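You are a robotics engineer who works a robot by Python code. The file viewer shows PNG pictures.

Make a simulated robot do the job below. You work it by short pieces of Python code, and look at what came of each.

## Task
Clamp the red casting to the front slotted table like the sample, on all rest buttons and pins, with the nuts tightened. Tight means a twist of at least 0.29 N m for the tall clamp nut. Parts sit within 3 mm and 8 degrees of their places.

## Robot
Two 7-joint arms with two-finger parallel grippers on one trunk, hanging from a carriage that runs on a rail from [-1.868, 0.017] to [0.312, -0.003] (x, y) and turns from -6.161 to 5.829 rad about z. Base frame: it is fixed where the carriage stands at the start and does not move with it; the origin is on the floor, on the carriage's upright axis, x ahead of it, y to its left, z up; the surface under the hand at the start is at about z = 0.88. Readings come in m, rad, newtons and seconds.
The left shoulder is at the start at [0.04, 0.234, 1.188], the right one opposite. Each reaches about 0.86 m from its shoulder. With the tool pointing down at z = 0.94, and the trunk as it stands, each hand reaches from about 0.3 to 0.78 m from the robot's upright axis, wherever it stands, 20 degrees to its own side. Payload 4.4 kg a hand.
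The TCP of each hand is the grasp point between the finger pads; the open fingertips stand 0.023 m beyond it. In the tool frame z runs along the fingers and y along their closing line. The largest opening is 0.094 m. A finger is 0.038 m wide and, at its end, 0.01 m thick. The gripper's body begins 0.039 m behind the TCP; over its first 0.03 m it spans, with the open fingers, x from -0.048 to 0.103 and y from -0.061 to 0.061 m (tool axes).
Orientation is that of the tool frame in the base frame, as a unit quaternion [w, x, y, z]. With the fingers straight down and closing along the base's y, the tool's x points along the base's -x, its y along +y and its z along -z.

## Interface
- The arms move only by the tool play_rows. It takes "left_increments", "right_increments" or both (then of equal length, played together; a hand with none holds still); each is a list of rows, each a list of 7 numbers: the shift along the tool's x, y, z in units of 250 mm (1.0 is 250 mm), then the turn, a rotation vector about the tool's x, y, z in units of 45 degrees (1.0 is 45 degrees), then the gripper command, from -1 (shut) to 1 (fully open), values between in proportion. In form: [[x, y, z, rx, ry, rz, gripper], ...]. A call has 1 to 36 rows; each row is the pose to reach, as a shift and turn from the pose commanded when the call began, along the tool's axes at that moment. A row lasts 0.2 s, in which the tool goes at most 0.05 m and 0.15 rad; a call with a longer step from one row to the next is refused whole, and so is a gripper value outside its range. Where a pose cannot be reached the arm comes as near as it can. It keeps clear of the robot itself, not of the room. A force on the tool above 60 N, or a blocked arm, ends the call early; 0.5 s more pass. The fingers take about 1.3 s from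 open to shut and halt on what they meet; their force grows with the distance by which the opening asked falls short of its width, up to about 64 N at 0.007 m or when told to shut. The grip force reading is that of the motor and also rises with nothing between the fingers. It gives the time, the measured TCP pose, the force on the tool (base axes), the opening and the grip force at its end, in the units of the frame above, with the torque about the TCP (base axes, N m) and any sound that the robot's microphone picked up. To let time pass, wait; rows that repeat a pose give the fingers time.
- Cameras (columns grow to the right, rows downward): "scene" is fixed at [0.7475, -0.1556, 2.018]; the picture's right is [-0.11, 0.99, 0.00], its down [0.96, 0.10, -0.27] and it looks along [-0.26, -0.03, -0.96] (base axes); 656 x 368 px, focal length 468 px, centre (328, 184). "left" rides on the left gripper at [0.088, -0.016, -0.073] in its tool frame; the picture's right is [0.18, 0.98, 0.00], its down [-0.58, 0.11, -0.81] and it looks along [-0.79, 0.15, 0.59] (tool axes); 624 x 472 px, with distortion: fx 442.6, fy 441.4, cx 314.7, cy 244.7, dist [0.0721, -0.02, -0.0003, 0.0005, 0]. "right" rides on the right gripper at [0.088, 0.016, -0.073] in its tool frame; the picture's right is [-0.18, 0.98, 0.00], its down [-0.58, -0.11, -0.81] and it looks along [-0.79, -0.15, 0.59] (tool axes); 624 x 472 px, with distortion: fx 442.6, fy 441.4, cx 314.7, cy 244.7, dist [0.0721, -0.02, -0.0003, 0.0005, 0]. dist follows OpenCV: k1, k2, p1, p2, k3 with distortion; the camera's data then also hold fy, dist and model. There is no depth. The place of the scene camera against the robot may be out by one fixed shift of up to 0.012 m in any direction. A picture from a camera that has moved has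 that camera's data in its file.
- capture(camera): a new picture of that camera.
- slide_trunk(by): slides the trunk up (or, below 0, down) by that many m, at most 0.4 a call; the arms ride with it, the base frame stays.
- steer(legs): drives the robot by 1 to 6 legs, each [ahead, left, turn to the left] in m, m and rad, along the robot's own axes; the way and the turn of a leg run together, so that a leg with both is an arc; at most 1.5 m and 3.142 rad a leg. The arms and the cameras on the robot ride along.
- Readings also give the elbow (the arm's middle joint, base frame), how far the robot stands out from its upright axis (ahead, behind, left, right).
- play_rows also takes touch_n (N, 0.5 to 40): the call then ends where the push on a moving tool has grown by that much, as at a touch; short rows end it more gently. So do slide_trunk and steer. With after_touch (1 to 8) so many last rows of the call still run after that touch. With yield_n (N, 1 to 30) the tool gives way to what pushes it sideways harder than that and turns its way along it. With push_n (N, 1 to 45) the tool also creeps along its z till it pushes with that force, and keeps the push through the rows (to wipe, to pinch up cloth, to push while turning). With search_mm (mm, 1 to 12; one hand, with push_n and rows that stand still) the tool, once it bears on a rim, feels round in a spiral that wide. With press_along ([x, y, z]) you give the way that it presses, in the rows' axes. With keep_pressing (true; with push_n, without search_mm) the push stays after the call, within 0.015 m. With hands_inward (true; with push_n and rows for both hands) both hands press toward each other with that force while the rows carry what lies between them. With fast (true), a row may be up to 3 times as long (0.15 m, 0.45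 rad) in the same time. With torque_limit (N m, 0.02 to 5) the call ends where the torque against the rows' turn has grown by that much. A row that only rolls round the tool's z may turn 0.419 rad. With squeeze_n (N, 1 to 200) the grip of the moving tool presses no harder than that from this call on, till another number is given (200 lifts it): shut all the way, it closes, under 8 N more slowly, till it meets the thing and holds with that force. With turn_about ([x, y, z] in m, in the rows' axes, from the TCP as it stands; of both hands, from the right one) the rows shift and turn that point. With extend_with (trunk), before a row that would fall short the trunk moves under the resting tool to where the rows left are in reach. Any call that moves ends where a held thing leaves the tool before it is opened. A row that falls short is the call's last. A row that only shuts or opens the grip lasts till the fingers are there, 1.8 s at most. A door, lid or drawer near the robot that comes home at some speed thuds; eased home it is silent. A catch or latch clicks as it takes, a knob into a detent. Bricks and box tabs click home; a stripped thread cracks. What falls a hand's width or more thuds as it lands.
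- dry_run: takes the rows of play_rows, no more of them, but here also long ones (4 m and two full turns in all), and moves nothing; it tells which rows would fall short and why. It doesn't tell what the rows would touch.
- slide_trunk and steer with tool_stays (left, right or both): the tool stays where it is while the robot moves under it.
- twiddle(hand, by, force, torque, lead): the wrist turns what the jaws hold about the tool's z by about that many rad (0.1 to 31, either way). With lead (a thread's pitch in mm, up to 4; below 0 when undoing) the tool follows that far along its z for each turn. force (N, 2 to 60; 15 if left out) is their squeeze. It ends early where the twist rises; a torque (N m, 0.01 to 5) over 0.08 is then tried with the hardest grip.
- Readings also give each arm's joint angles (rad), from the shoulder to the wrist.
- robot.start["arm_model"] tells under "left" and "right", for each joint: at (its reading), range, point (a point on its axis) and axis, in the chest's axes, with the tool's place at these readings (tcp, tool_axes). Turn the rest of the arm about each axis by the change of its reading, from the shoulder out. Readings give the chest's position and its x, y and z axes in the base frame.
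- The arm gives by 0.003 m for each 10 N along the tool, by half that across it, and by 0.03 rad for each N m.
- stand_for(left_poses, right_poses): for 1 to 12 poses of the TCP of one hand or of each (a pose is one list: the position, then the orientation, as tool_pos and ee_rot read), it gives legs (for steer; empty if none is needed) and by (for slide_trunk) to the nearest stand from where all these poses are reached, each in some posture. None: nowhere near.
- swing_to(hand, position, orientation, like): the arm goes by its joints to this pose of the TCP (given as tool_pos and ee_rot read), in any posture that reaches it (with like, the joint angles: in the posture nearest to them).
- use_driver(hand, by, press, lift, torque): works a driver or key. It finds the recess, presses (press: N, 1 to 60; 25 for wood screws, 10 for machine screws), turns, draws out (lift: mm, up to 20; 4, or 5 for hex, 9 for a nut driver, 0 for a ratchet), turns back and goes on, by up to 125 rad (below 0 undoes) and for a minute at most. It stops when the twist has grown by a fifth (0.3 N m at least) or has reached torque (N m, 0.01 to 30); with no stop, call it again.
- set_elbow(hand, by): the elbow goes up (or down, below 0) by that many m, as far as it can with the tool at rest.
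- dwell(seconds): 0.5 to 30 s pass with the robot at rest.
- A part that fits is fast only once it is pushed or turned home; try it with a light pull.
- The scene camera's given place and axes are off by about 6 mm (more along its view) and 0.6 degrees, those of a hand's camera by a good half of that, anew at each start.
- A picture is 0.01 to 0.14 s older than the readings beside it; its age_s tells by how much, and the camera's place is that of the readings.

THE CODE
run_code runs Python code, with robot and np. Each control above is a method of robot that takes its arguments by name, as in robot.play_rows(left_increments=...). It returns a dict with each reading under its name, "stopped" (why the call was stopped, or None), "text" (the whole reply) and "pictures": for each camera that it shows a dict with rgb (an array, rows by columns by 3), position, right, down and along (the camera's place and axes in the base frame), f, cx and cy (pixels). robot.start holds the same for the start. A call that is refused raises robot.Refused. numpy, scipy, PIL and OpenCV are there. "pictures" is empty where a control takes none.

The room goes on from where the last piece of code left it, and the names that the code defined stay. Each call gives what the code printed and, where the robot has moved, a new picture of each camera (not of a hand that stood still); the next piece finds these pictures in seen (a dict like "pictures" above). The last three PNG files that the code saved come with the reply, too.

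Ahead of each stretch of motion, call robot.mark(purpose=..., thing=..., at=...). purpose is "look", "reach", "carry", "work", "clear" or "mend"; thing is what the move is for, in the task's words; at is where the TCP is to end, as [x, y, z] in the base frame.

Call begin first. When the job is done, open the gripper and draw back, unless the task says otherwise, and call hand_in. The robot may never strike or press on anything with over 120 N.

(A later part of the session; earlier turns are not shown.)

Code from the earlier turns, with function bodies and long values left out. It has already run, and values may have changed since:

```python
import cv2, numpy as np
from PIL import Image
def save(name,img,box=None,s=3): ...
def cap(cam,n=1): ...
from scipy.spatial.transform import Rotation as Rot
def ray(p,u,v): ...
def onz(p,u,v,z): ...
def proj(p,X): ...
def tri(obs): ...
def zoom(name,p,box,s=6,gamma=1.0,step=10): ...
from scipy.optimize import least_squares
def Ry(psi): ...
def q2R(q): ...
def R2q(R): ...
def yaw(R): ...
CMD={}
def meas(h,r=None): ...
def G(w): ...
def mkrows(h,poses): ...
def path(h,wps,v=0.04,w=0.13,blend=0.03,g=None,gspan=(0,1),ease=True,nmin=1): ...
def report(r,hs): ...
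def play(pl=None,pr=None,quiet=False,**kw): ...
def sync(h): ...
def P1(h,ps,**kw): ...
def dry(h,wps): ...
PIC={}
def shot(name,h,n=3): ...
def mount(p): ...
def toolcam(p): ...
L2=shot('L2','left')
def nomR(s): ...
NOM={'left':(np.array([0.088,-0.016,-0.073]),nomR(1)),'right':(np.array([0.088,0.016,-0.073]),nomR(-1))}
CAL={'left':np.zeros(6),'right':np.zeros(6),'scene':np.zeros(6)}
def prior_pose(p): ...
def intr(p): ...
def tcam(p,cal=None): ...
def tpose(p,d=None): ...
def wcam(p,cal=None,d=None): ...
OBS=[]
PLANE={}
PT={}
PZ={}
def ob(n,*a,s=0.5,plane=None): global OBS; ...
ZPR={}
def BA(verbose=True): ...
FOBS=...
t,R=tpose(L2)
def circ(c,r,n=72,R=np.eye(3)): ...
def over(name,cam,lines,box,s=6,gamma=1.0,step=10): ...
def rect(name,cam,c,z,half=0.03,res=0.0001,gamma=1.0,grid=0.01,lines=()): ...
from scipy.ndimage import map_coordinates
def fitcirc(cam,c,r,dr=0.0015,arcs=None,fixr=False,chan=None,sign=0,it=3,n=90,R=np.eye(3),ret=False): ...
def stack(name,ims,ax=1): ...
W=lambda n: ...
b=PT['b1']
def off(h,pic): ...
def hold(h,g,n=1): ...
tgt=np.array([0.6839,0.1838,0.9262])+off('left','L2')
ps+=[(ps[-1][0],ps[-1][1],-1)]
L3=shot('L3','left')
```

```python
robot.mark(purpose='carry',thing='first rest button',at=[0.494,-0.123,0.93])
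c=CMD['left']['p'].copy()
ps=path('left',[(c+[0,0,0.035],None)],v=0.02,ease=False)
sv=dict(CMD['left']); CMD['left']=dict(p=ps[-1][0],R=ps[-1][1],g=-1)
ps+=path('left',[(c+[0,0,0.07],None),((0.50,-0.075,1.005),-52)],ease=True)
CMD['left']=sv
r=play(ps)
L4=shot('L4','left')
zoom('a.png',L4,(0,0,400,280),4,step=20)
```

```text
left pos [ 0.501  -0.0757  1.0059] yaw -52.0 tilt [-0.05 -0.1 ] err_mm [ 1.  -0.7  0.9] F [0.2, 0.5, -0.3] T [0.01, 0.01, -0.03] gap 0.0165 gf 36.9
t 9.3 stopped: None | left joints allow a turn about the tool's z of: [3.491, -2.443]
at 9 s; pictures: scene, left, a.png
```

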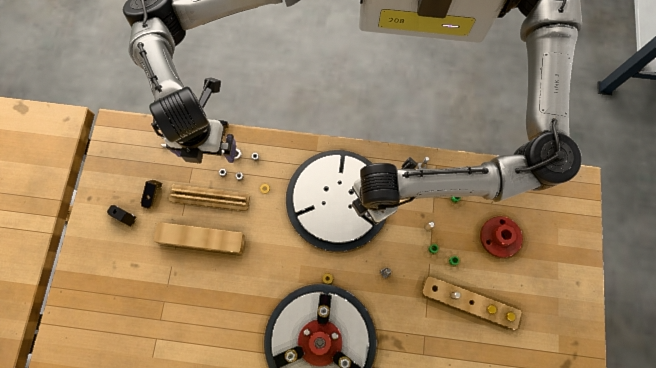

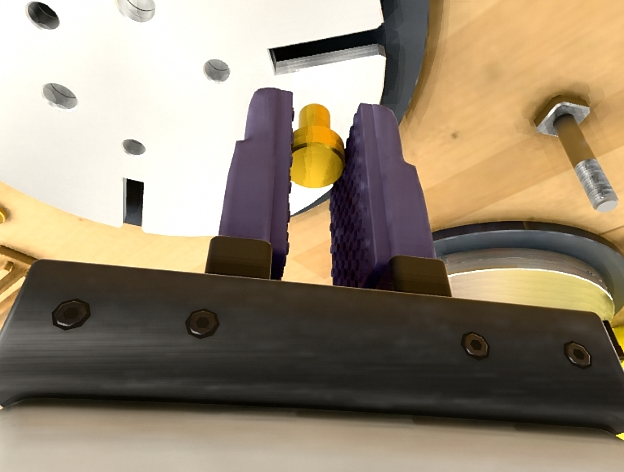

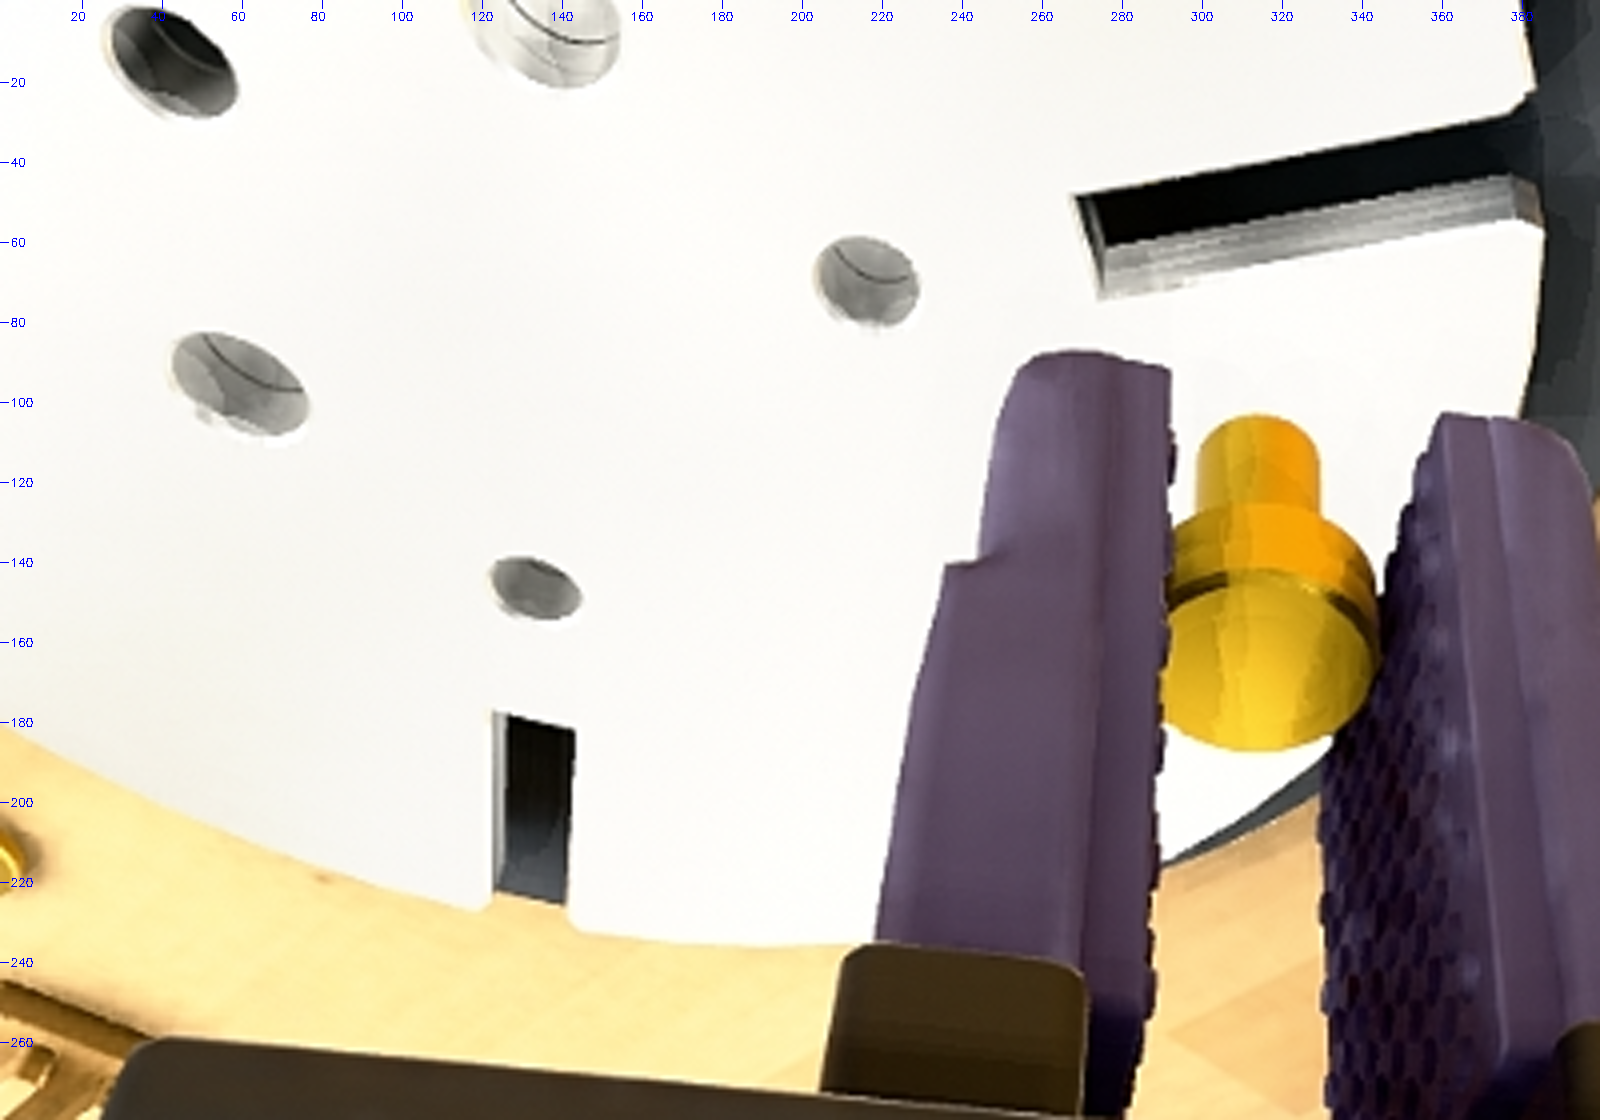

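```python
PZ['plate']=0.91
ob('hB',('L4',216,70),('S1',349.7,205.8),plane='plate')
ob('hC',('L4',133,146.5),('S1',323.2,202.5),plane='plate')
ob('hA',('L4',42.5,15),('S1',339.3,181.8),plane='plate')
ob('pR',('L4',59.5,95.7),('S1',325.8,188.1),plane='plate')
ob('pL',('L4',135.5,6.5),('S1',350.6,191.3),plane='plate',s=1)
ob('bolt1top',('L4',606.5,204.5),('L0',256,130.5),s=0.8)
ob('sp2',('L4',454,135))
ob('rh',('L3',101.5,219.5)); ob('b2',('L3',477,104),s=1.5)
FOBS+=[('L4',1,-1,0,292.3,91.3,1),('L4',1,1,0,359.5,102.3,1)]
BA()
for k in('hA','hB','hC','pL','pR','bolt1top'): print(k,PT[k])
T=tcam(L4)
bt=np.array([0.0003,0,0.016])
stack('a.png',[over(None,T,[circ(bt,0.008),circ(bt+[0,0,.001],0.009),circ(bt+[0,0,.008],0.009),circ(bt+[0,0,.022],0.005)],(275,90,365,200),8),zoom(None,L4,(520,80,624,220),6)])
rect('b.png',W('L4'),(0.485,-0.145),PZ['plate'],0.115,0.0002)
```

```text
left [ 0.9  0.6 -5.7  6.6  2.2  0.9] sd [0.5 0.4 0.6 3.3 2.7 2.4]
right [-0. -0.  0.  0. -0.  0.] sd [2.5 2.5 2.5 5.  5.  5. ]
scene [ -7.5  12.3 -77.5  18.3   3.3 -15.4] sd [6.8 9.2 9.4 8.6 6.4 9.6]
pad [ 0.0009 -0.023 ] {'table': np.float64(0.8773), 'plate': np.float64(0.8742)}
L0 rms 17.31 d [ 0.  -0.6  0.6 -0.6 -0.5 -0.8] [('sp2', [-1.8, -0.8]), ('bolt1top', [73.4, 1.3])]
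L1 rms 0.33 d [ 0.4 -0.9  1.  -0.7  0.1 -0.4] []
L2 rms 0.27 d [-0.3 -0.3 -0.5  0.2  0.3  0.1] []
S1 rms 2.54 d [0. 0. 0. 0. 0. 0.] [('rh', [-3.9, -0.8]), ('b3', [2.6, -0.0]), ('hB', [6.2, 3.6]), ('hC', [-0.7, 3.3]), ('hA', [2.5, -2.0]), ('pL', [5.5, 0.1])]
L4 rms 17.51 d [-0.3 61.3 -0.3  1.1  0.1  1.2] [('sp2', [65.5, -0.2])]
L3 rms 1.46 d [ 0.2  0.2 -0.5 -0.3  0.1  0.7] [('b2', [-0.7, -2.8])]
finger res [[0.4, -0.1], [-0.2, 0.3], [-0.4, 2.3], [2.0, -3.3], [0.5, -0.6], [-0.2, -0.2], [-1.1, 4.6], [-0.4, -0.2], [0.2, -0.1]]
hA [ 0.4296 -0.1196  0.8742]
hB [ 0.4978 -0.0807  0.8742]
hC [ 0.4971 -0.1592  0.8742]
pL [ 0.4547 -0.0836  0.8742]
pR [ 0.4532 -0.1569  0.8742]
bolt1top [0.613  0.0425 0.9617]
at 9 s; pictures: a.png, b.png
```

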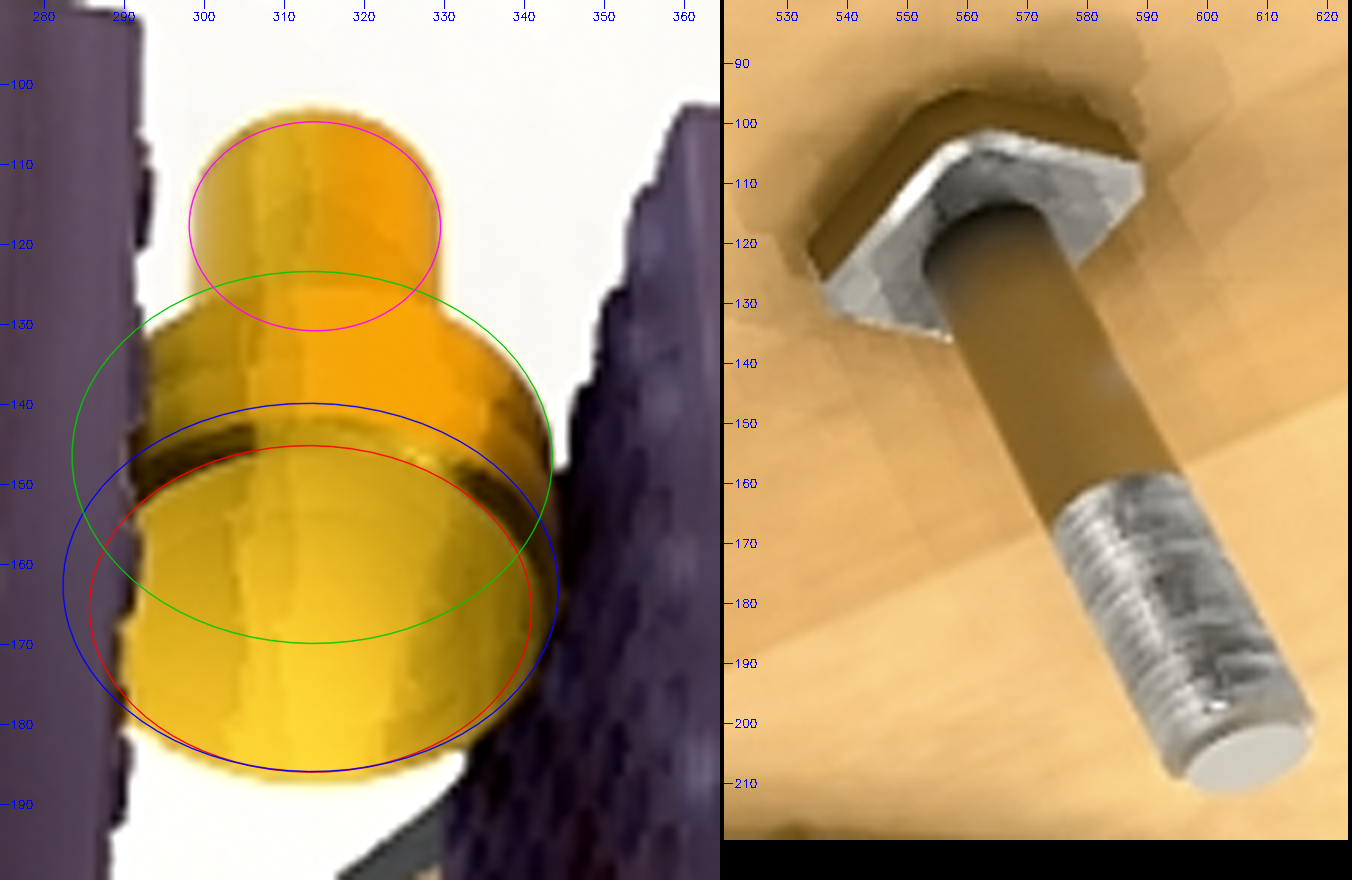

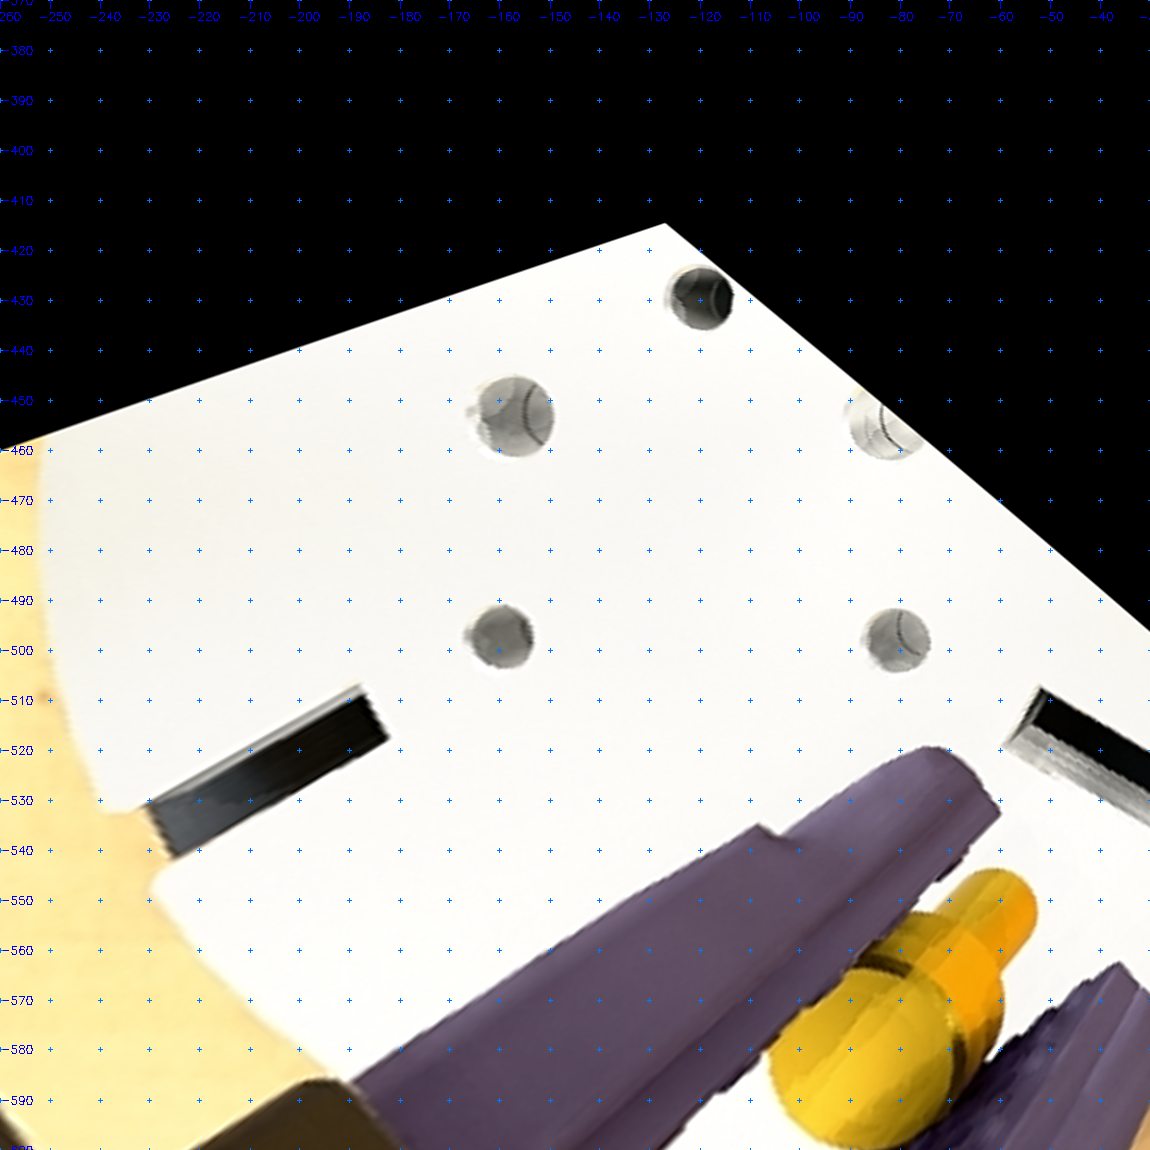

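```python
OBS=[o for o in OBS if not(o[0]=='L4' and o[1]=='sp2')]
ob('sp3',('L4',454,135),('L0',529.5/2.5-.3,146/2.5-.3),plane='table')
def rob(e): return e*np.sqrt(2/(1+np.sqrt(1+(e/2)**2)))
import inspect
def BA(verbose=True,reset=False):
    if reset:
        PT.clear()
        for k in CAL: CAL[k]=np.zeros(6)
        for p in PIC.values(): p.pop('d',None)
    pics=sorted({o[0] for o in OBS if PIC[o[0]]['hand']!='scene'}); names=sorted({o[1] for o in OBS}); pls=sorted({PLANE[n] for n in names if n in PLANE})
    for n in names:
        if n not in PT:
            os_=[(wcam(PIC[o[0]]),o[2],o[3]) for o in OBS if o[1]==n]
            PT[n]=onz(*os_[-1],PZ.get(PLANE.get(n),0.89)) if (len(os_)<2 or n in PLANE) else tri(os_)[0]
    x0=np.r_[CAL['left'],CAL['right'],CAL['scene'],0.0005,-0.023,[PZ.get(k,0.88) for k in pls],np.ravel([PIC[k].get('d',np.zeros(6)) for k in pics]),np.ravel([PT[n] for n in names])]
    i1=20+len(pls);i2=i1+6*len(pics)
    byp={}
    for o in OBS: byp.setdefault(o[0],[]).append(o)
    idx={k:([names.index(o[1]) for o in v],np.array([o[2:4] for o in v]),np.array([o[4] for o in v])[:,None]) for k,v in byp.items()}
    pm=np.array([n in PLANE for n in names]); pi=np.array([20+pls.index(PLANE[n]) if n in PLANE else 20 for n in names])
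    cache={}
    def f(x,det=False):
        cal={'left':x[:6],'right':x[6:12],'scene':x[12:18]}; D=x[i1:i2].reshape(-1,6); X=x[i2:].reshape(-1,3); res=[];dd={}
        for h in('left','right'): res+=[cal[h][:3]/0.003,cal[h][3:]/0.005]
        res+=[cal['scene'][:3]/0.009,cal['scene'][3:]/0.008,[(x[18]-0.0005)/0.0004,(x[19]+0.023)/0.005]]
        res.append((D/np.array([.0007]*3+[.0012]*3)).ravel())
        res.append(np.where(pm,(X[:,2]-x[pi])/0.0001,(X[:,2]-0.9)/0.3))
        res.append([(x[20+i]-ZPR[k][0])/ZPR[k][1] for i,k in enumerate(pls) if k in ZPR])
        for k,(ii,uv,sg) in idx.items():
            p=PIC[k]; d=D[pics.index(k)] if k in pics else None
            key=(cal[p['hand']].tobytes(),None if d is None else d.tobytes(),X[ii].tobytes())
            if cache.get(k,(0,))[0]!=key: cache[k]=(key,np.atleast_2d(proj(wcam(p,cal[p['hand']],d),X[ii]))-uv)
            e=cache[k][1]; res.append(rob(e/sg).ravel()); dd[k]=e
        key=x[:20].tobytes()
        if cache.get('F',(0,))[0]!=key:
            cache['F']=(key,[proj(tcam(PIC[k],cal[PIC[k]['hand']]),[sx*0.019,sy*(PIC[k]['gap']/2+x[18]),x[19] if top else 0.023])-(u,v) for k,sx,sy,top,u,v,sg in FOBS])
        fe=cache['F'][1]; res+= [rob(e/o[6]) for e,o in zip(fe,FOBS)]
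        return (dd,fe) if det else np.concatenate([np.ravel(a) for a in res])
    s=least_squares(f,x0,x_scale=0.001,max_nfev=15,ftol=1e-5); x=s.x
    CAL.update({'left':x[:6],'right':x[6:12],'scene':x[12:18]})
    for i,k in enumerate(pls): PZ[k]=x[20+i]
    for i,k in enumerate(pics): PIC[k]['d']=x[i1+6*i:i1+6*i+6]
    for i,n in enumerate(names): PT[n]=x[i2+3*i:i2+3*i+3]
    sd=np.sqrt(np.diag(np.linalg.inv(s.jac.T@s.jac)))
    if verbose:
        for j,h in enumerate(CAL): print(h,np.round(CAL[h]*1000,1),'sd',np.round(sd[6*j:6*j+6]*1000,1))
        print('pad',x[18:20],{k:(round(float(PZ[k]),4),round(float(sd[20+i]),4)) for i,k in enumerate(pls)})
        dd,fe=f(x,True)
        for k in dd:
            w=np.abs(dd[k]).max(1)
            print(k,'rms %.2f'%np.sqrt((dd[k]**2).mean()),'d',np.round(PIC[k].get('d',np.zeros(6))*1000,1),[(o[1],np.round(e,1).tolist()) for o,e,m in zip(byp[k],dd[k],w) if m>1.2])
        print('finger res',np.round(fe,1).tolist())
PZ['plate']=0.91;PZ['table']=0.88
BA(reset=True)
for k in('hA','hB','hC','pL','pR','bolt1top','b2','b3'): print(k,PT[k])
print(np.linalg.norm(PT['hA']-PT['hB']),np.linalg.norm(PT['hB']-PT['hC']),np.linalg.norm(PT['pL']-PT['pR']))
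```

```text
left [ 0.8 -0.  -4.8 -0.7 -0.7  1.1] sd [0.4 0.4 0.5 2.4 2.4 2.2]
right [-0.  0.  0.  0.  0. -0.] sd [3. 3. 3. 5. 5. 5.]
scene [-1.8  6.4  4.1  4.1  0.8  2.1] sd [6.4 6.3 4.4 5.4 5.6 5.3]
pad [ 0.0008 -0.023 ] {'plate': (0.9105, 0.0026), 'table': (0.8806, 0.001)}
L0 rms 0.28 d [-0.1  0.1 -0.2  0.1  0.2  0. ] []
L1 rms 0.20 d [ 0.4 -0.1  0.6  0.1 -0.1 -0.5] []
L2 rms 0.28 d [-0.5 -0.2 -0.4  0.2  0.2  0.1] []
S1 rms 0.31 d [0. 0. 0. 0. 0. 0.] []
L4 rms 0.02 d [ 0.  -0.1  0.  -0.  -0.  -0.1] []
L3 rms 0.83 d [ 0.3  0.3 -0.  -0.3  0.   0.4] [('b2', [-0.2, -1.6])]
finger res [[-0.5, 0.6], [0.2, -0.4], [-0.3, 1.7], [1.5, -2.3], [0.6, -0.3], [-0.1, -0.5], [-1.3, 4.4], [-0.1, -0.1], [0.1, -0.3]]
hA [ 0.4312 -0.1518  0.9105]
hB [ 0.4877 -0.1201  0.9105]
hC [ 0.4871 -0.1852  0.9105]
pL [ 0.452  -0.1222  0.9105]
pR [ 0.4507 -0.1828  0.9105]
bolt1top [ 0.6348 -0.0196  0.9485]
b2 [0.6942 0.2282 0.9095]
b3 [0.7053 0.2719 0.9084]
0.064784510607122 0.06502763327810733 0.06064347341804786
at 9 s; pictures: none, as the robot has not moved
```

```python
tgt=np.r_[PT['hB'][:2],0.963]+off('left','L4')
r=play(path('left',[(tgt+[0,0,0.012],None),(tgt,None)],v=0.03))
L5=shot('L5','left')
zoom('a.png',L5,(0,0,624,280),2.5,step=20)
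print({k:proj(W('L5'),PT[k]) for k in('hA','hB','hC','pL','pR')})
```

```text
left pos [ 0.4876 -0.12    0.962 ] yaw -52.0 tilt [0. 0.] err_mm [ 0.4 -0.8 -0.4] F [0.4, 0.5, -0.4] T [-0.01, 0.0, 0.02] gap 0.0165 gf 37.3
t 10.5 stopped: None | left joints allow a turn about the tool's z of: [3.491, -2.443]
{'hA': array([104.5506,  26.3478]), 'hB': array([313.9574,  92.9262]), 'hC': array([195.3583, 181.7494]), 'pL': array([226.089,  14.735]), 'pR': array([114.3081, 124.4362])}
at 10 s; pictures: scene, left, a.png
```

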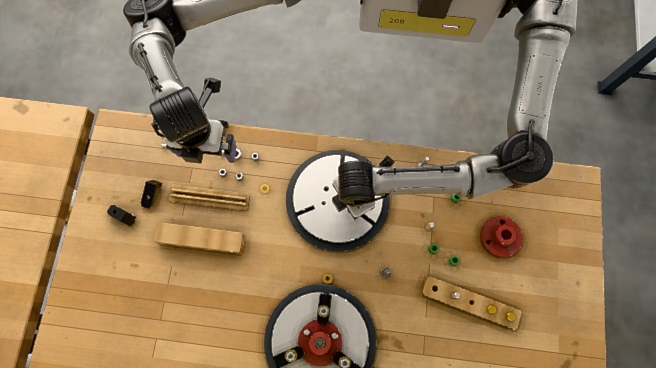

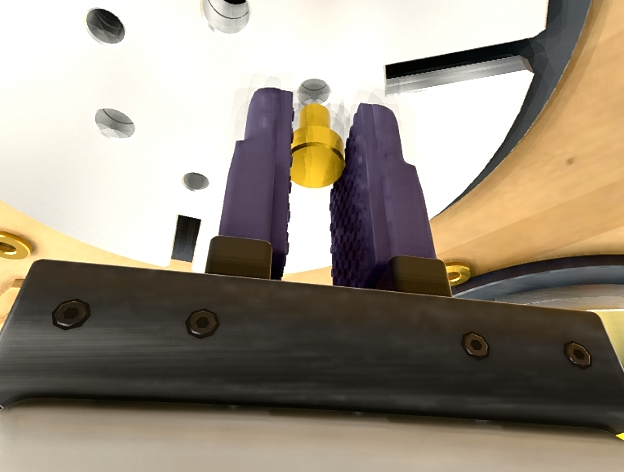

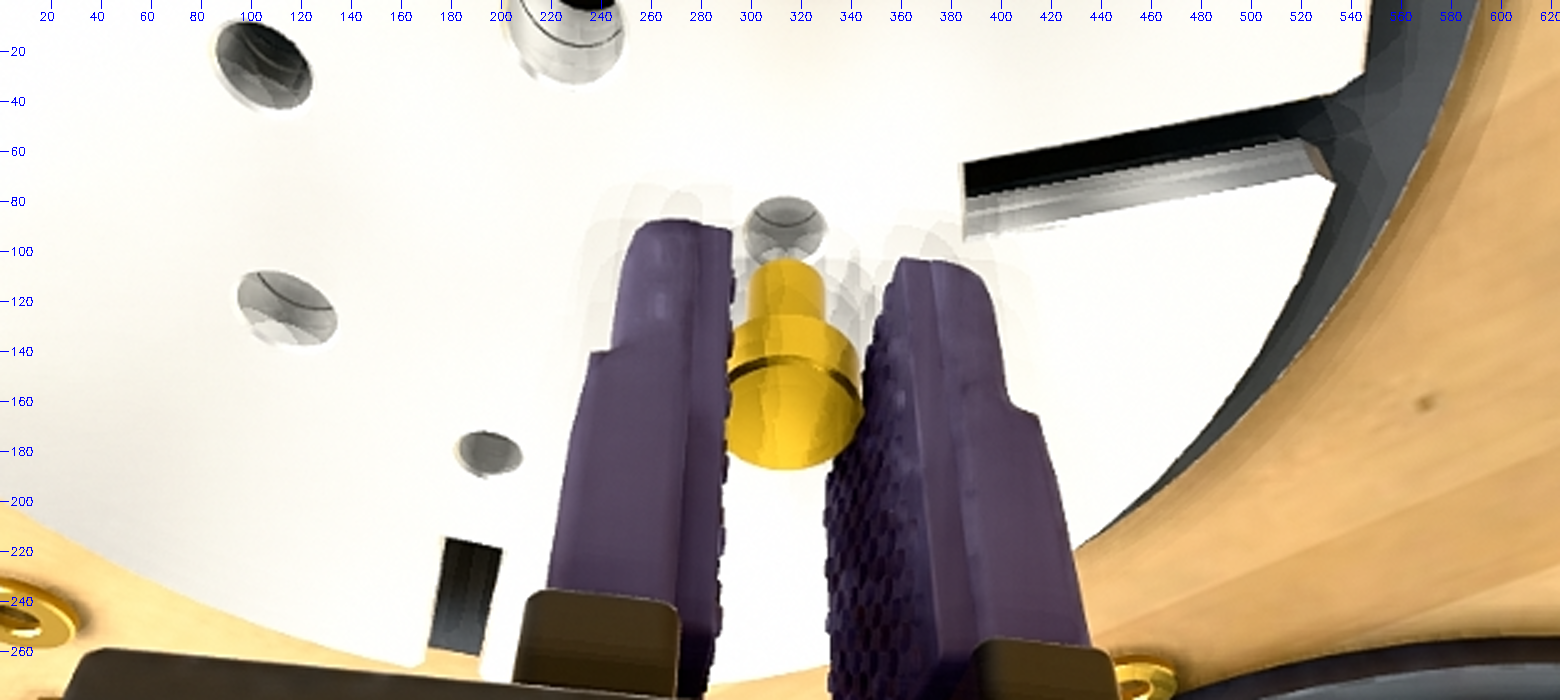

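```python
HR={'hA':0.0054,'hB':0.0054,'hC':0.0054,'pL':0.0067,'pR':0.0067}
def autoholes(pic,names,arcs={},dr=0.0015):
    ims=[]
    for k in names:
        w=W(pic); c,r,e=fitcirc(w,PT[k],HR[k],dr=dr,sign=1,arcs=arcs.get(k)); uv=proj(w,c)
        print(pic,k,np.round((c-PT[k])*1000,2)[:2],'r %.2f e %.2f'%(r*1000,e*1000),uv)
        ob(k,(pic,*uv),s=0.4); ims.append(over(None,w,[circ(c,r)],(uv[0]-28,uv[1]-25,uv[0]+28,uv[1]+25),5))
    return ims
i1=autoholes('L4',['hA','hB','hC','pR'])
i2=autoholes('L5',['hA','hB','hC','pR'],arcs={'hB':[(0,270)]})
ob('sp3',('L5',570,160.5))
ob('sB1',('L4',266.7,47.8),('L5',384.3,64.3),plane='plate');ob('sC1',('L4',122.5,177),('L5',176.3,214),plane='plate');ob('sC2',('L4',143.5,181.8),('L5',200.7,218.8),plane='plate')
BA()
for k in('hA','hB','hC','pL','pR'): print(k,PT[k])
stack('a.png',[np.concatenate([i[:200,:200] for i in i1],1),np.concatenate([i[:230,:270] for i in i2],1)],0)
t,R=tpose(L5); print('hole in tool',R.T@(PT['hB']-t))
t3,R3=tpose(L3); print('L3 tcp',t3,'b1 top in tool',R3.T@(PT['b1']-t3))
T=tcam(L5)
for z in(0.016,0.017,0.018):
    print(z,fitcirc(T,[0,0,z],0.009,arcs=[(130,230)],fixr=True),fitcirc(T,[0,0,z+0.007],0.009,arcs=[(-60,-30),(30,70)],fixr=True))
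```

```text
L4 hA [ 0.27 -0.08] r 5.13 e 0.05 [43.1705 15.6898]
L4 hB [0.23 0.26] r 5.19 e 0.08 [216.8408  70.0195]
L4 hC [ 0.29 -0.01] r 5.11 e 0.07 [133.5494 146.8592]
L4 pR [ 0.14 -0.07] r 6.59 e 0.09 [59.7343 95.9978]
L5 hA [0.15 0.17] r 5.10 e 0.04 [105.3679  26.3686]
L5 hB [-0.37  0.19] r 5.19 e 0.11 [313.6505  91.8609]
L5 hC [-0.21  0.55] r 5.06 e 0.08 [195.7473 180.8689]
L5 pR [-0.15  0.44] r 6.54 e 0.07 [114.5427 123.5302]
left [ 0.9 -0.  -4.8 -1.  -0.8  1.4] sd [0.4 0.4 0.5 2.2 2.3 2.1]
right [ 0.  0. -0. -0. -0.  0.] sd [3. 3. 3. 5. 5. 5.]
scene [-1.4  6.2  4.9  4.1  0.5  4.5] sd [6.3 6.3 3.4 5.4 5.5 3.7]
pad [ 0.0008 -0.023 ] {'plate': (0.9092, 0.0013), 'table': (0.8805, 0.0009)}
L0 rms 0.29 d [-0.1  0.1 -0.3  0.1  0.3 -0. ] []
L1 rms 0.20 d [ 0.3 -0.1  0.6  0.  -0.1 -0.5] []
L2 rms 0.28 d [-0.5 -0.2 -0.4  0.2  0.2  0.1] []
S1 rms 0.31 d [0. 0. 0. 0. 0. 0.] [('pinB', [1.2, -0.2])]
L4 rms 0.16 d [ 0.  -0.2 -0.2 -0.   0.1 -0.2] []
L3 rms 0.81 d [ 0.3  0.3 -0.  -0.3  0.   0.4] [('b2', [-0.3, -1.6])]
L5 rms 0.15 d [ 0.   0.   0.3 -0.1 -0.2  0.1] []
finger res [[-0.5, 0.7], [0.2, -0.5], [-0.3, 1.7], [1.5, -2.3], [0.6, -0.2], [-0.1, -0.5], [-1.2, 4.4], [-0.1, -0.0], [0.1, -0.3]]
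hA [ 0.4315 -0.1527  0.9092]
hB [ 0.4883 -0.1206  0.9092]
hC [ 0.4877 -0.1861  0.9092]
pL [ 0.4521 -0.1229  0.9092]
pR [ 0.4509 -0.1839  0.9092]
hole in tool [-0.0012  0.0003  0.0537]
L3 tcp [0.6834 0.1838 0.9261] b1 top in tool [0.0009 0.0001 0.0156]
0.016 (array([0.0007, 0.0001, 0.016 ]), 0.009, np.float64(5.2639907792282475e-05)) (array([0.0006, 0.    , 0.023 ]), 0.009, np.float64(4.2179422423660115e-05))
0.017 (array([-0.0003,  0.0003,  0.017 ]), 0.009, np.float64(3.8416517152407154e-05)) (array([-0.0002,  0.0002,  0.024 ]), 0.009, np.float64(3.858474694975848e-05))
0.018 (array([-0.0013,  0.0004,  0.018 ]), 0.009, np.float64(3.263944546200333e-05)) (array([-0.0009,  0.0003,  0.025 ]), 0.009, np.float64(2.7160671145186333e-05))
at 10 s; pictures: a.png
```

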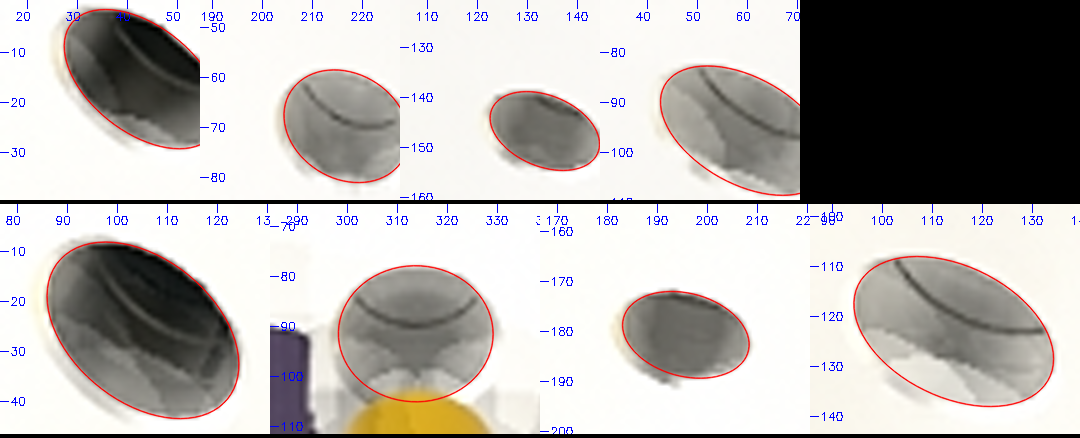

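```python
t,R=tpose(L5)
d=R@np.array([-0.0013,0.0001,0]); c=CMD['left']['p']+d
ps=path('left',[(c+[0,0,-0.010],None),(c+[0,0,-0.033],None)],v=0.005,ease=False,blend=0)
r=play(ps,touch_n=8)
```

```text
left pos [ 0.4897 -0.1222  0.9318] yaw -52.0 tilt [-0.05 -0.1 ] err_mm [ 1.6 -2.   2.4] F [0.1, -0.6, 7.2] T [0.07, -0.04, 0.05] gap 0.0165 gf 38.1
t 12.1 stopped: None | left joints allow a turn about the tool's z of: [3.491, -2.793]
at 12 s; pictures: scene, left
```

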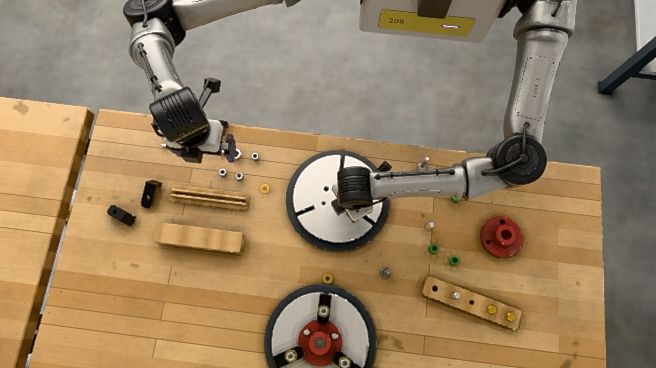

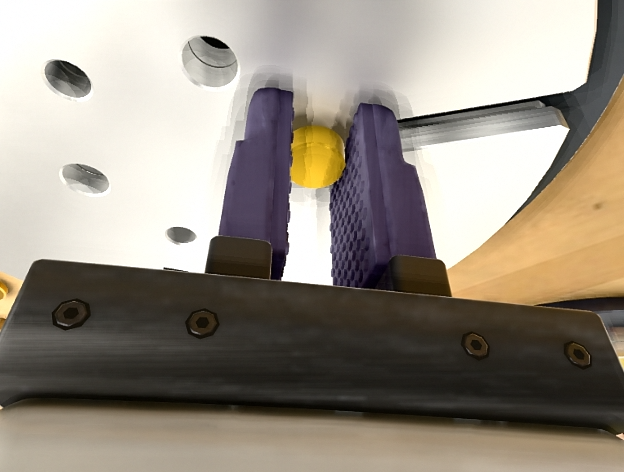

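```python
L6=shot('L6','left')
ob('sp3',('L6',598,206.5))
i1=autoholes('L6',['hA','hC','pR','pL'],dr=0.002)
BA()
t,R=tpose(L6); print(t,'hole in tool',R.T@(PT['hB']-t), 'off',off('left','L6'))
def chain(h,*segs):
    """segs: callables returning pose lists, each starting from the previous end"""
    sv=dict(CMD[h]); out=[]
    for s in segs:
        out+=s(); CMD[h]=dict(p=np.array(out[-1][0]),R=out[-1][1],g=out[-1][2])
    CMD[h]=sv; return out
def up(h,dz): return CMD[h]['p']+[0,0,dz]
h='left'
robot.mark(purpose='clear',thing='first rest button',at=[0.488,-0.121,0.98])
r=play(chain(h,lambda:[(up(h,0.0015),CMD[h]['R'],G(0.030))],lambda:path(h,[(up(h,0.03),None)],v=0.02,ease=False)),quiet=True)
robot.mark(purpose='reach',thing='second rest button',at=[0.694,0.228,0.926])
r=play(path(h,[((0.53,-0.04,1.005),-52),((0.68,0.20,1.0),-52),((0.6935,0.2290,0.955),-52)],g=G(0.030),blend=0.05))
L7=shot('L7','left')
zoom('a.png',L7,(0,0,624,280),2.5,step=20)
print({k:proj(W('L7'),PT[k]) for k in('rh','b2','b3','pinB')})
```

```text
L6 hA [0.41 0.  ] r 5.15 e 0.03 [67.8156 79.1618]
L6 hC [0.36 0.07] r 5.05 e 0.08 [180.7996 234.5925]
L6 pR [0.41 0.05] r 6.59 e 0.07 [ 85.5282 178.7462]
L6 pL [-0.15  0.83] r 6.63 e 0.03 [209.5601  62.5037]
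left [ 0.9 -0.1 -4.8 -0.9 -1.2  1. ] sd [0.4 0.4 0.5 2.1 2.2 2. ]
right [-0.  0.  0. -0.  0.  0.] sd [3. 3. 3. 5. 5. 5.]
scene [-1.2  6.3  5.   4.2  0.4  5.7] sd [6.3 6.3 3.3 5.4 5.5 3.5]
pad [ 0.0008 -0.023 ] {'plate': (0.9088, 0.0011), 'table': (0.8809, 0.0009)}
L0 rms 0.29 d [-0.1  0.1 -0.3  0.1  0.3  0. ] []
L1 rms 0.20 d [ 0.3 -0.1  0.7  0.  -0.1 -0.5] []
L2 rms 0.28 d [-0.5 -0.2 -0.4  0.2  0.2  0.1] []
S1 rms 0.31 d [0. 0. 0. 0. 0. 0.] [('pinB', [1.2, -0.2])]
L4 rms 0.57 d [ 0.1  0.  -0.1 -0.  -0.1 -0.4] [('pL', [-0.3, -2.4])]
L3 rms 0.77 d [ 0.3  0.2  0.  -0.3  0.   0.4] [('b2', [-0.2, -1.5])]
L5 rms 0.18 d [ 0.1  0.1  0.3  0.2 -0.5  0.1] []
L6 rms 0.16 d [-0.2 -0.2 -0.3 -0.3  0.5  0.1] []
finger res [[-0.5, 0.6], [0.2, -0.5], [-0.3, 1.7], [1.5, -2.3], [0.6, -0.2], [-0.1, -0.5], [-1.3, 4.4], [-0.1, -0.1], [0.1, -0.3]]
[ 0.4896 -0.1217  0.932 ] hole in tool [ 0.0014 -0.0001  0.0232] off [-0.0015  0.0015 -0.0026]
left pos [0.6947 0.2296 0.9566] yaw -52.0 tilt [-0.05 -0.1 ] err_mm [1.2 0.6 1.6] F [0.7, -0.3, 0.5] T [0.03, 0.0, -0.02] gap 0.0304 gf 0.2
t 16.0 stopped: None | left joints allow a turn about the tool's z of: [2.443, -3.316]
{'rh': array([ 42.2848, 199.1962]), 'b2': array([307.3913, 103.2723]), 'b3': array([445.3015,  39.0738]), 'pinB': array([ 91.3952, 235.8166])}
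at 16 s; pictures: scene, left, a.png
```

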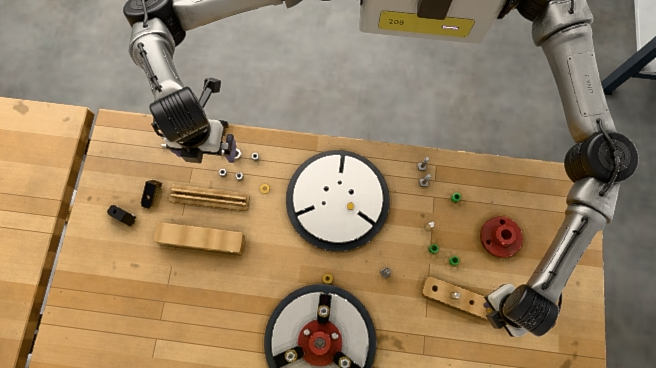

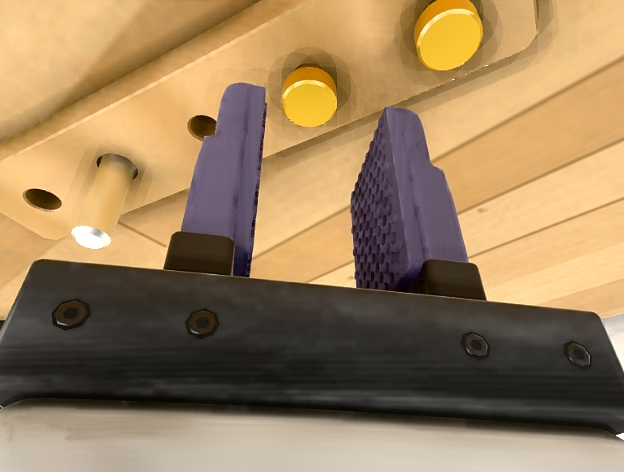

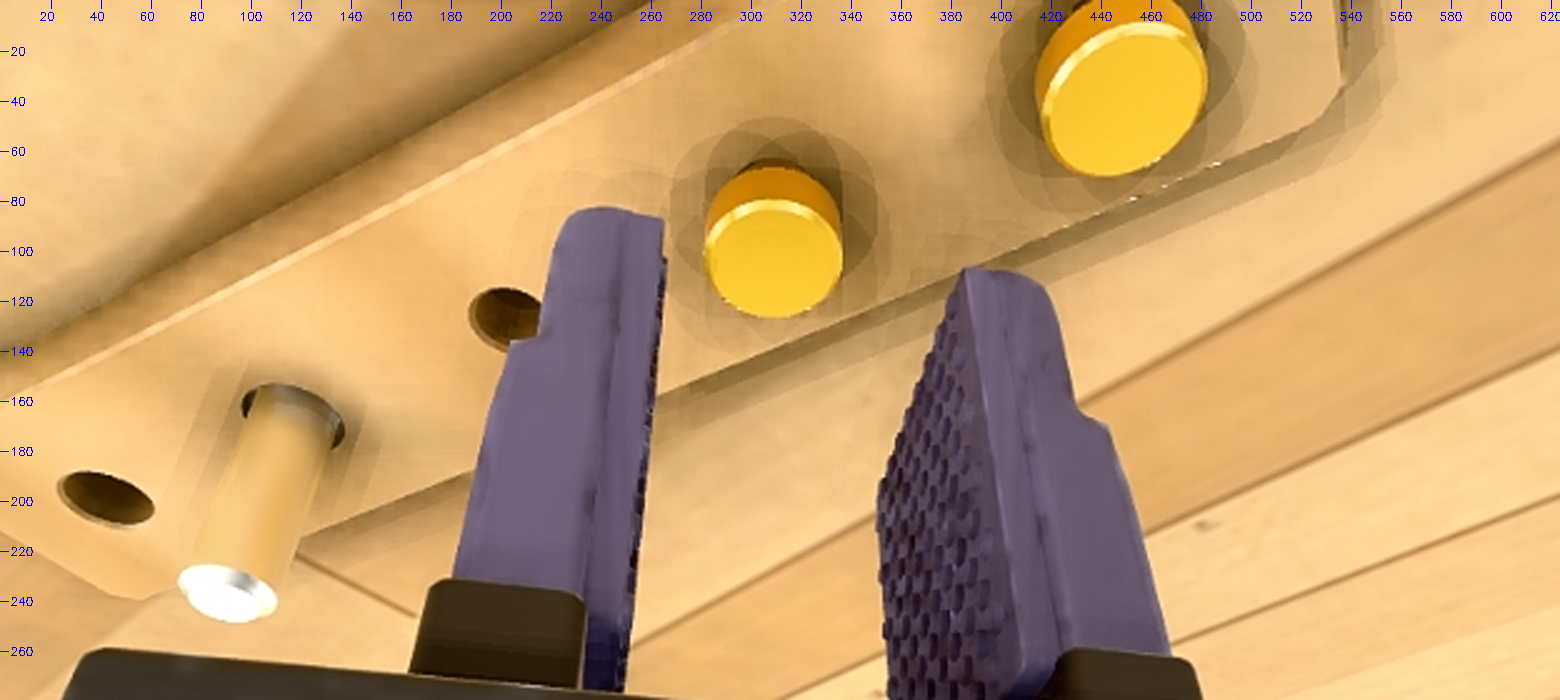

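```python
OBS=[o for o in OBS if not(o[0]=='L4' and o[1]=='pL') and not (o[0]=='L3' and o[1]=='b2')]
HR['rh']=0.007
autoholes('L7',['rh'])
ob('b2',('L7',309.3,104),s=0.8); ob('b3',('L7',448.5,41),s=1.0); ob('pinB',('L7',91,236.5),s=1)
BA(False)
def fitbtn(pic,c,az):
    return fitcirc(W(pic),np.r_[c[:2],0.9092],0.009,arcs=[(az-75,az+75)],fixr=True)
print(fitbtn('L2',PT['b1'],-42)); 
b2=fitbtn('L7',PT['b2'],-42)[0]; b3=fitbtn('L7',PT['b3'],-22)[0]; print(b2,b3,PT['b2'],PT['b3'])
h='left'
tgt=np.r_[(b2[:2]+PT['b2'][:2])/2,0.9262]+off(h,'L7')
r=play(chain(h,lambda:path(h,[(tgt,None)],v=0.015,g=G(0.026)),lambda:hold(h,-1)),squeeze_n=40)
L8=shot('L8','left')
```

```text
L7 rh [0.2  0.45] r 7.01 e 0.09 [ 43.202  198.9777]
(array([0.6839, 0.1838, 0.9092]), 0.009, np.float64(9.934981649347557e-05))
[0.6947 0.228  0.9092] [0.7056 0.2724 0.9092] [0.6945 0.2282 0.9091] [0.706  0.2721 0.9083]
left pos [0.6929 0.2256 0.9268] yaw -52.0 tilt [-0.05 -0.1 ] err_mm [-0.2 -1.7  1.3] F [0.5, -0.1, 0.2] T [0.05, 0.04, 0.0] gap 0.0166 gf 37.5
t 17.7 stopped: None | left joints allow a turn about the tool's z of: [2.443, -3.316]
at 18 s; pictures: scene, left
```

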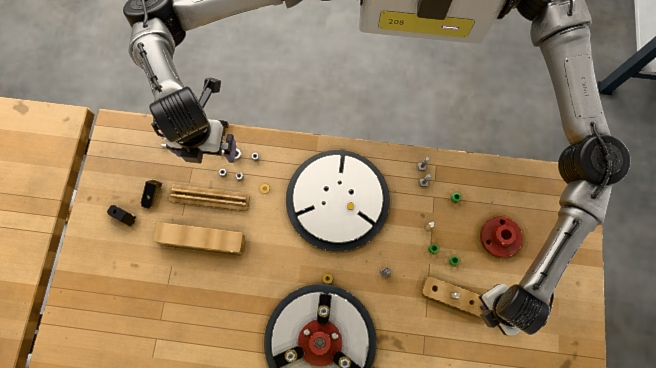

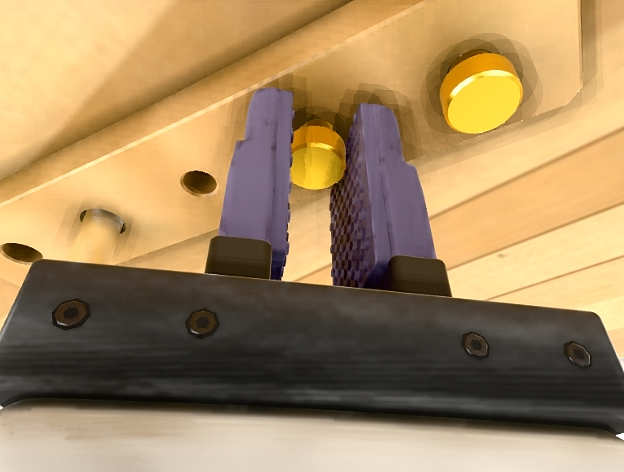

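```python
h='left'
def carry(h,tgt,yw,zs,lift=0.03,via=(),g=None,v=0.04,w=0.13):
    c=CMD[h]['p'].copy(); tgt=np.array(tgt,float)
    d=np.r_[tgt[:2]-c[:2],0]; L=np.linalg.norm(d); d/=L; e=min(0.03,L/4)
    wp=[(np.r_[c[:2],zs]+d*e*0.3,None)]+list(via)+[(np.r_[tgt[:2],max(zs,tgt[2])]-d*e*0.3,yw),(tgt,yw)]
    return chain(h,lambda:path(h,[(c+[0,0,lift],None)],v=0.02,ease=False),lambda:path(h,wp,blend=0.04,g=g,v=v,w=w))
robot.mark(purpose='carry',thing='second rest button',at=[0.488,-0.186,0.932])
tgt=np.r_[PT['hC'][:2],0.960]+off(h,'L5')
r=play(carry(h,tgt,-52,1.005))
L9=shot('L9','left')
print({k:proj(W('L9'),PT[k]) for k in('hA','hB','hC','pL','pR')})
zoom('a.png',L9,(0,0,624,280),2.5,step=20)
```

```text
left pos [ 0.4879 -0.187   0.9584] yaw -52.0 tilt [ 0.05 -0.15] err_mm [ 0.1 -0.9 -1. ] F [-0.7, 0.7, -0.2] T [0.0, -0.01, 0.05] gap 0.0166 gf 37.7
t 21.5 stopped: None | left joints allow a turn about the tool's z of: [3.491, -2.443]
{'hA': array([ 254.5736, -179.4625]), 'hB': array([517.0644, -59.6295]), 'hC': array([313.9891,  95.7963]), 'pL': array([ 437.9173, -218.1073]), 'pR': array([231.011,   2.577])}
at 22 s; pictures: scene, left, a.png
```

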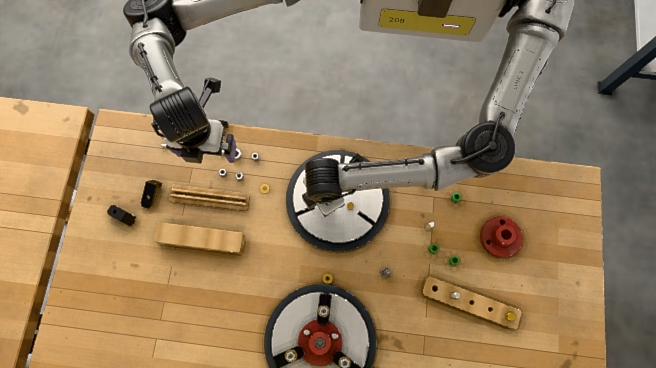

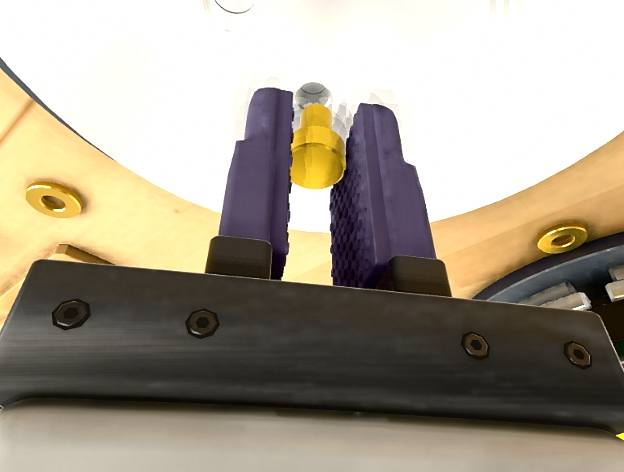

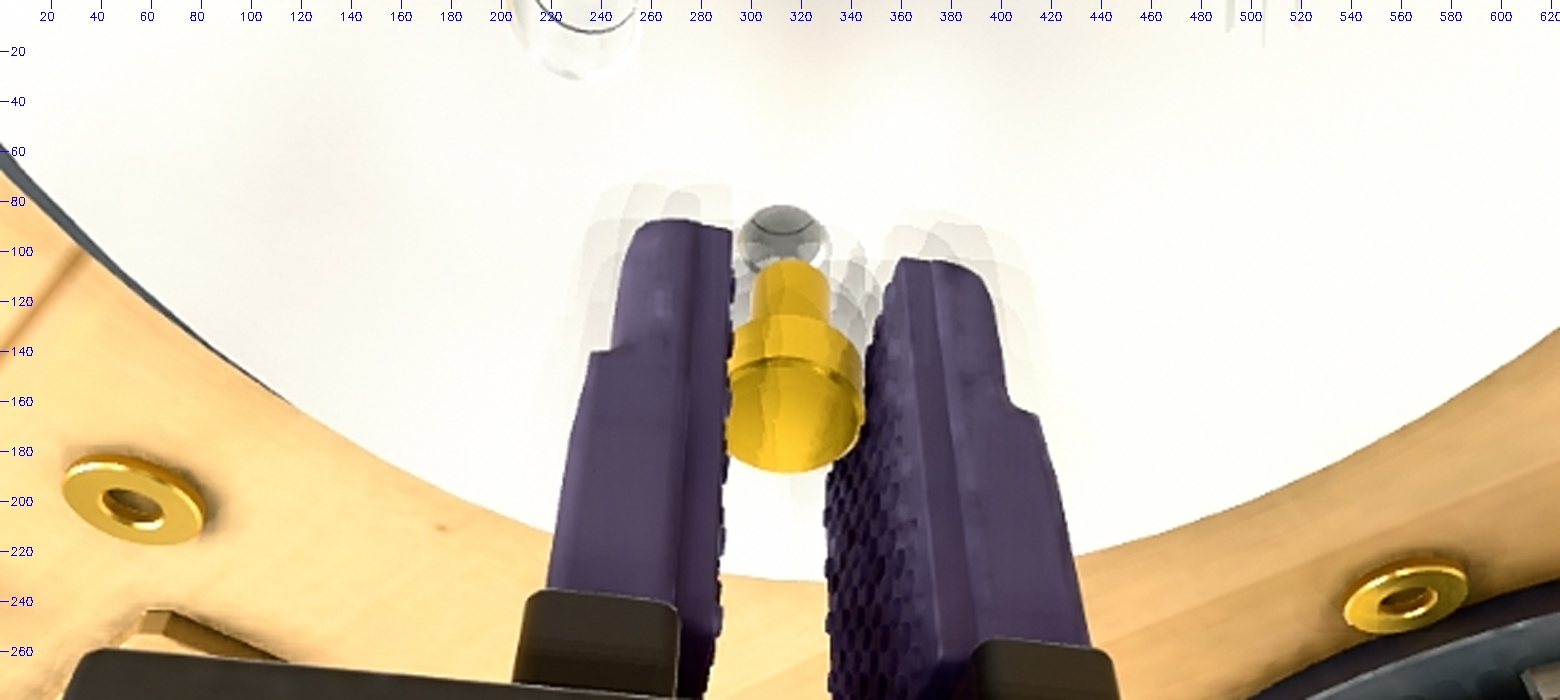

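```python
ZPR['plate']=(0.9086,0.0006)
autoholes('L9',['hC'],arcs={'hC':[(30,250)]})
ob('w1',('L9',53.5,201),('L5',6,248.5),('S1',265,188.5),s=0.8);ob('w2',('L9',562,239.5),('S1',327.5,278),s=0.8)
BA(False)
def btn_off(pic,hole):
    p=PIC[pic];T=tcam(p);t,R=tpose(p)
    a=fitcirc(T,[0,0,0.0165],0.009,arcs=[(130,230)],fixr=True)[0]
    b=fitcirc(T,[0,0,0.0378],0.005,arcs=[(-85,85)],fixr=True)[0]
    hl=R.T@(PT[hole]-t); print(pic,'top',a,'tip',b,'hole',hl); return a,b,hl
btn_off('L5','hB'); a,b,hl=btn_off('L9','hC')
```

```text
L9 hC [ 0.62 -0.97] r 6.26 e 0.12 [313.0228  98.6998]
L5 top [0.0002 0.0002 0.0165] tip [0.0009 0.     0.0378] hole [-0.0018  0.0004  0.0545]
L9 top [-0.0003  0.0005  0.0165] tip [0.001  0.0006 0.0378] hole [-0.0006 -0.0001  0.0491]
at 22 s; pictures: none, as the robot has not moved
```

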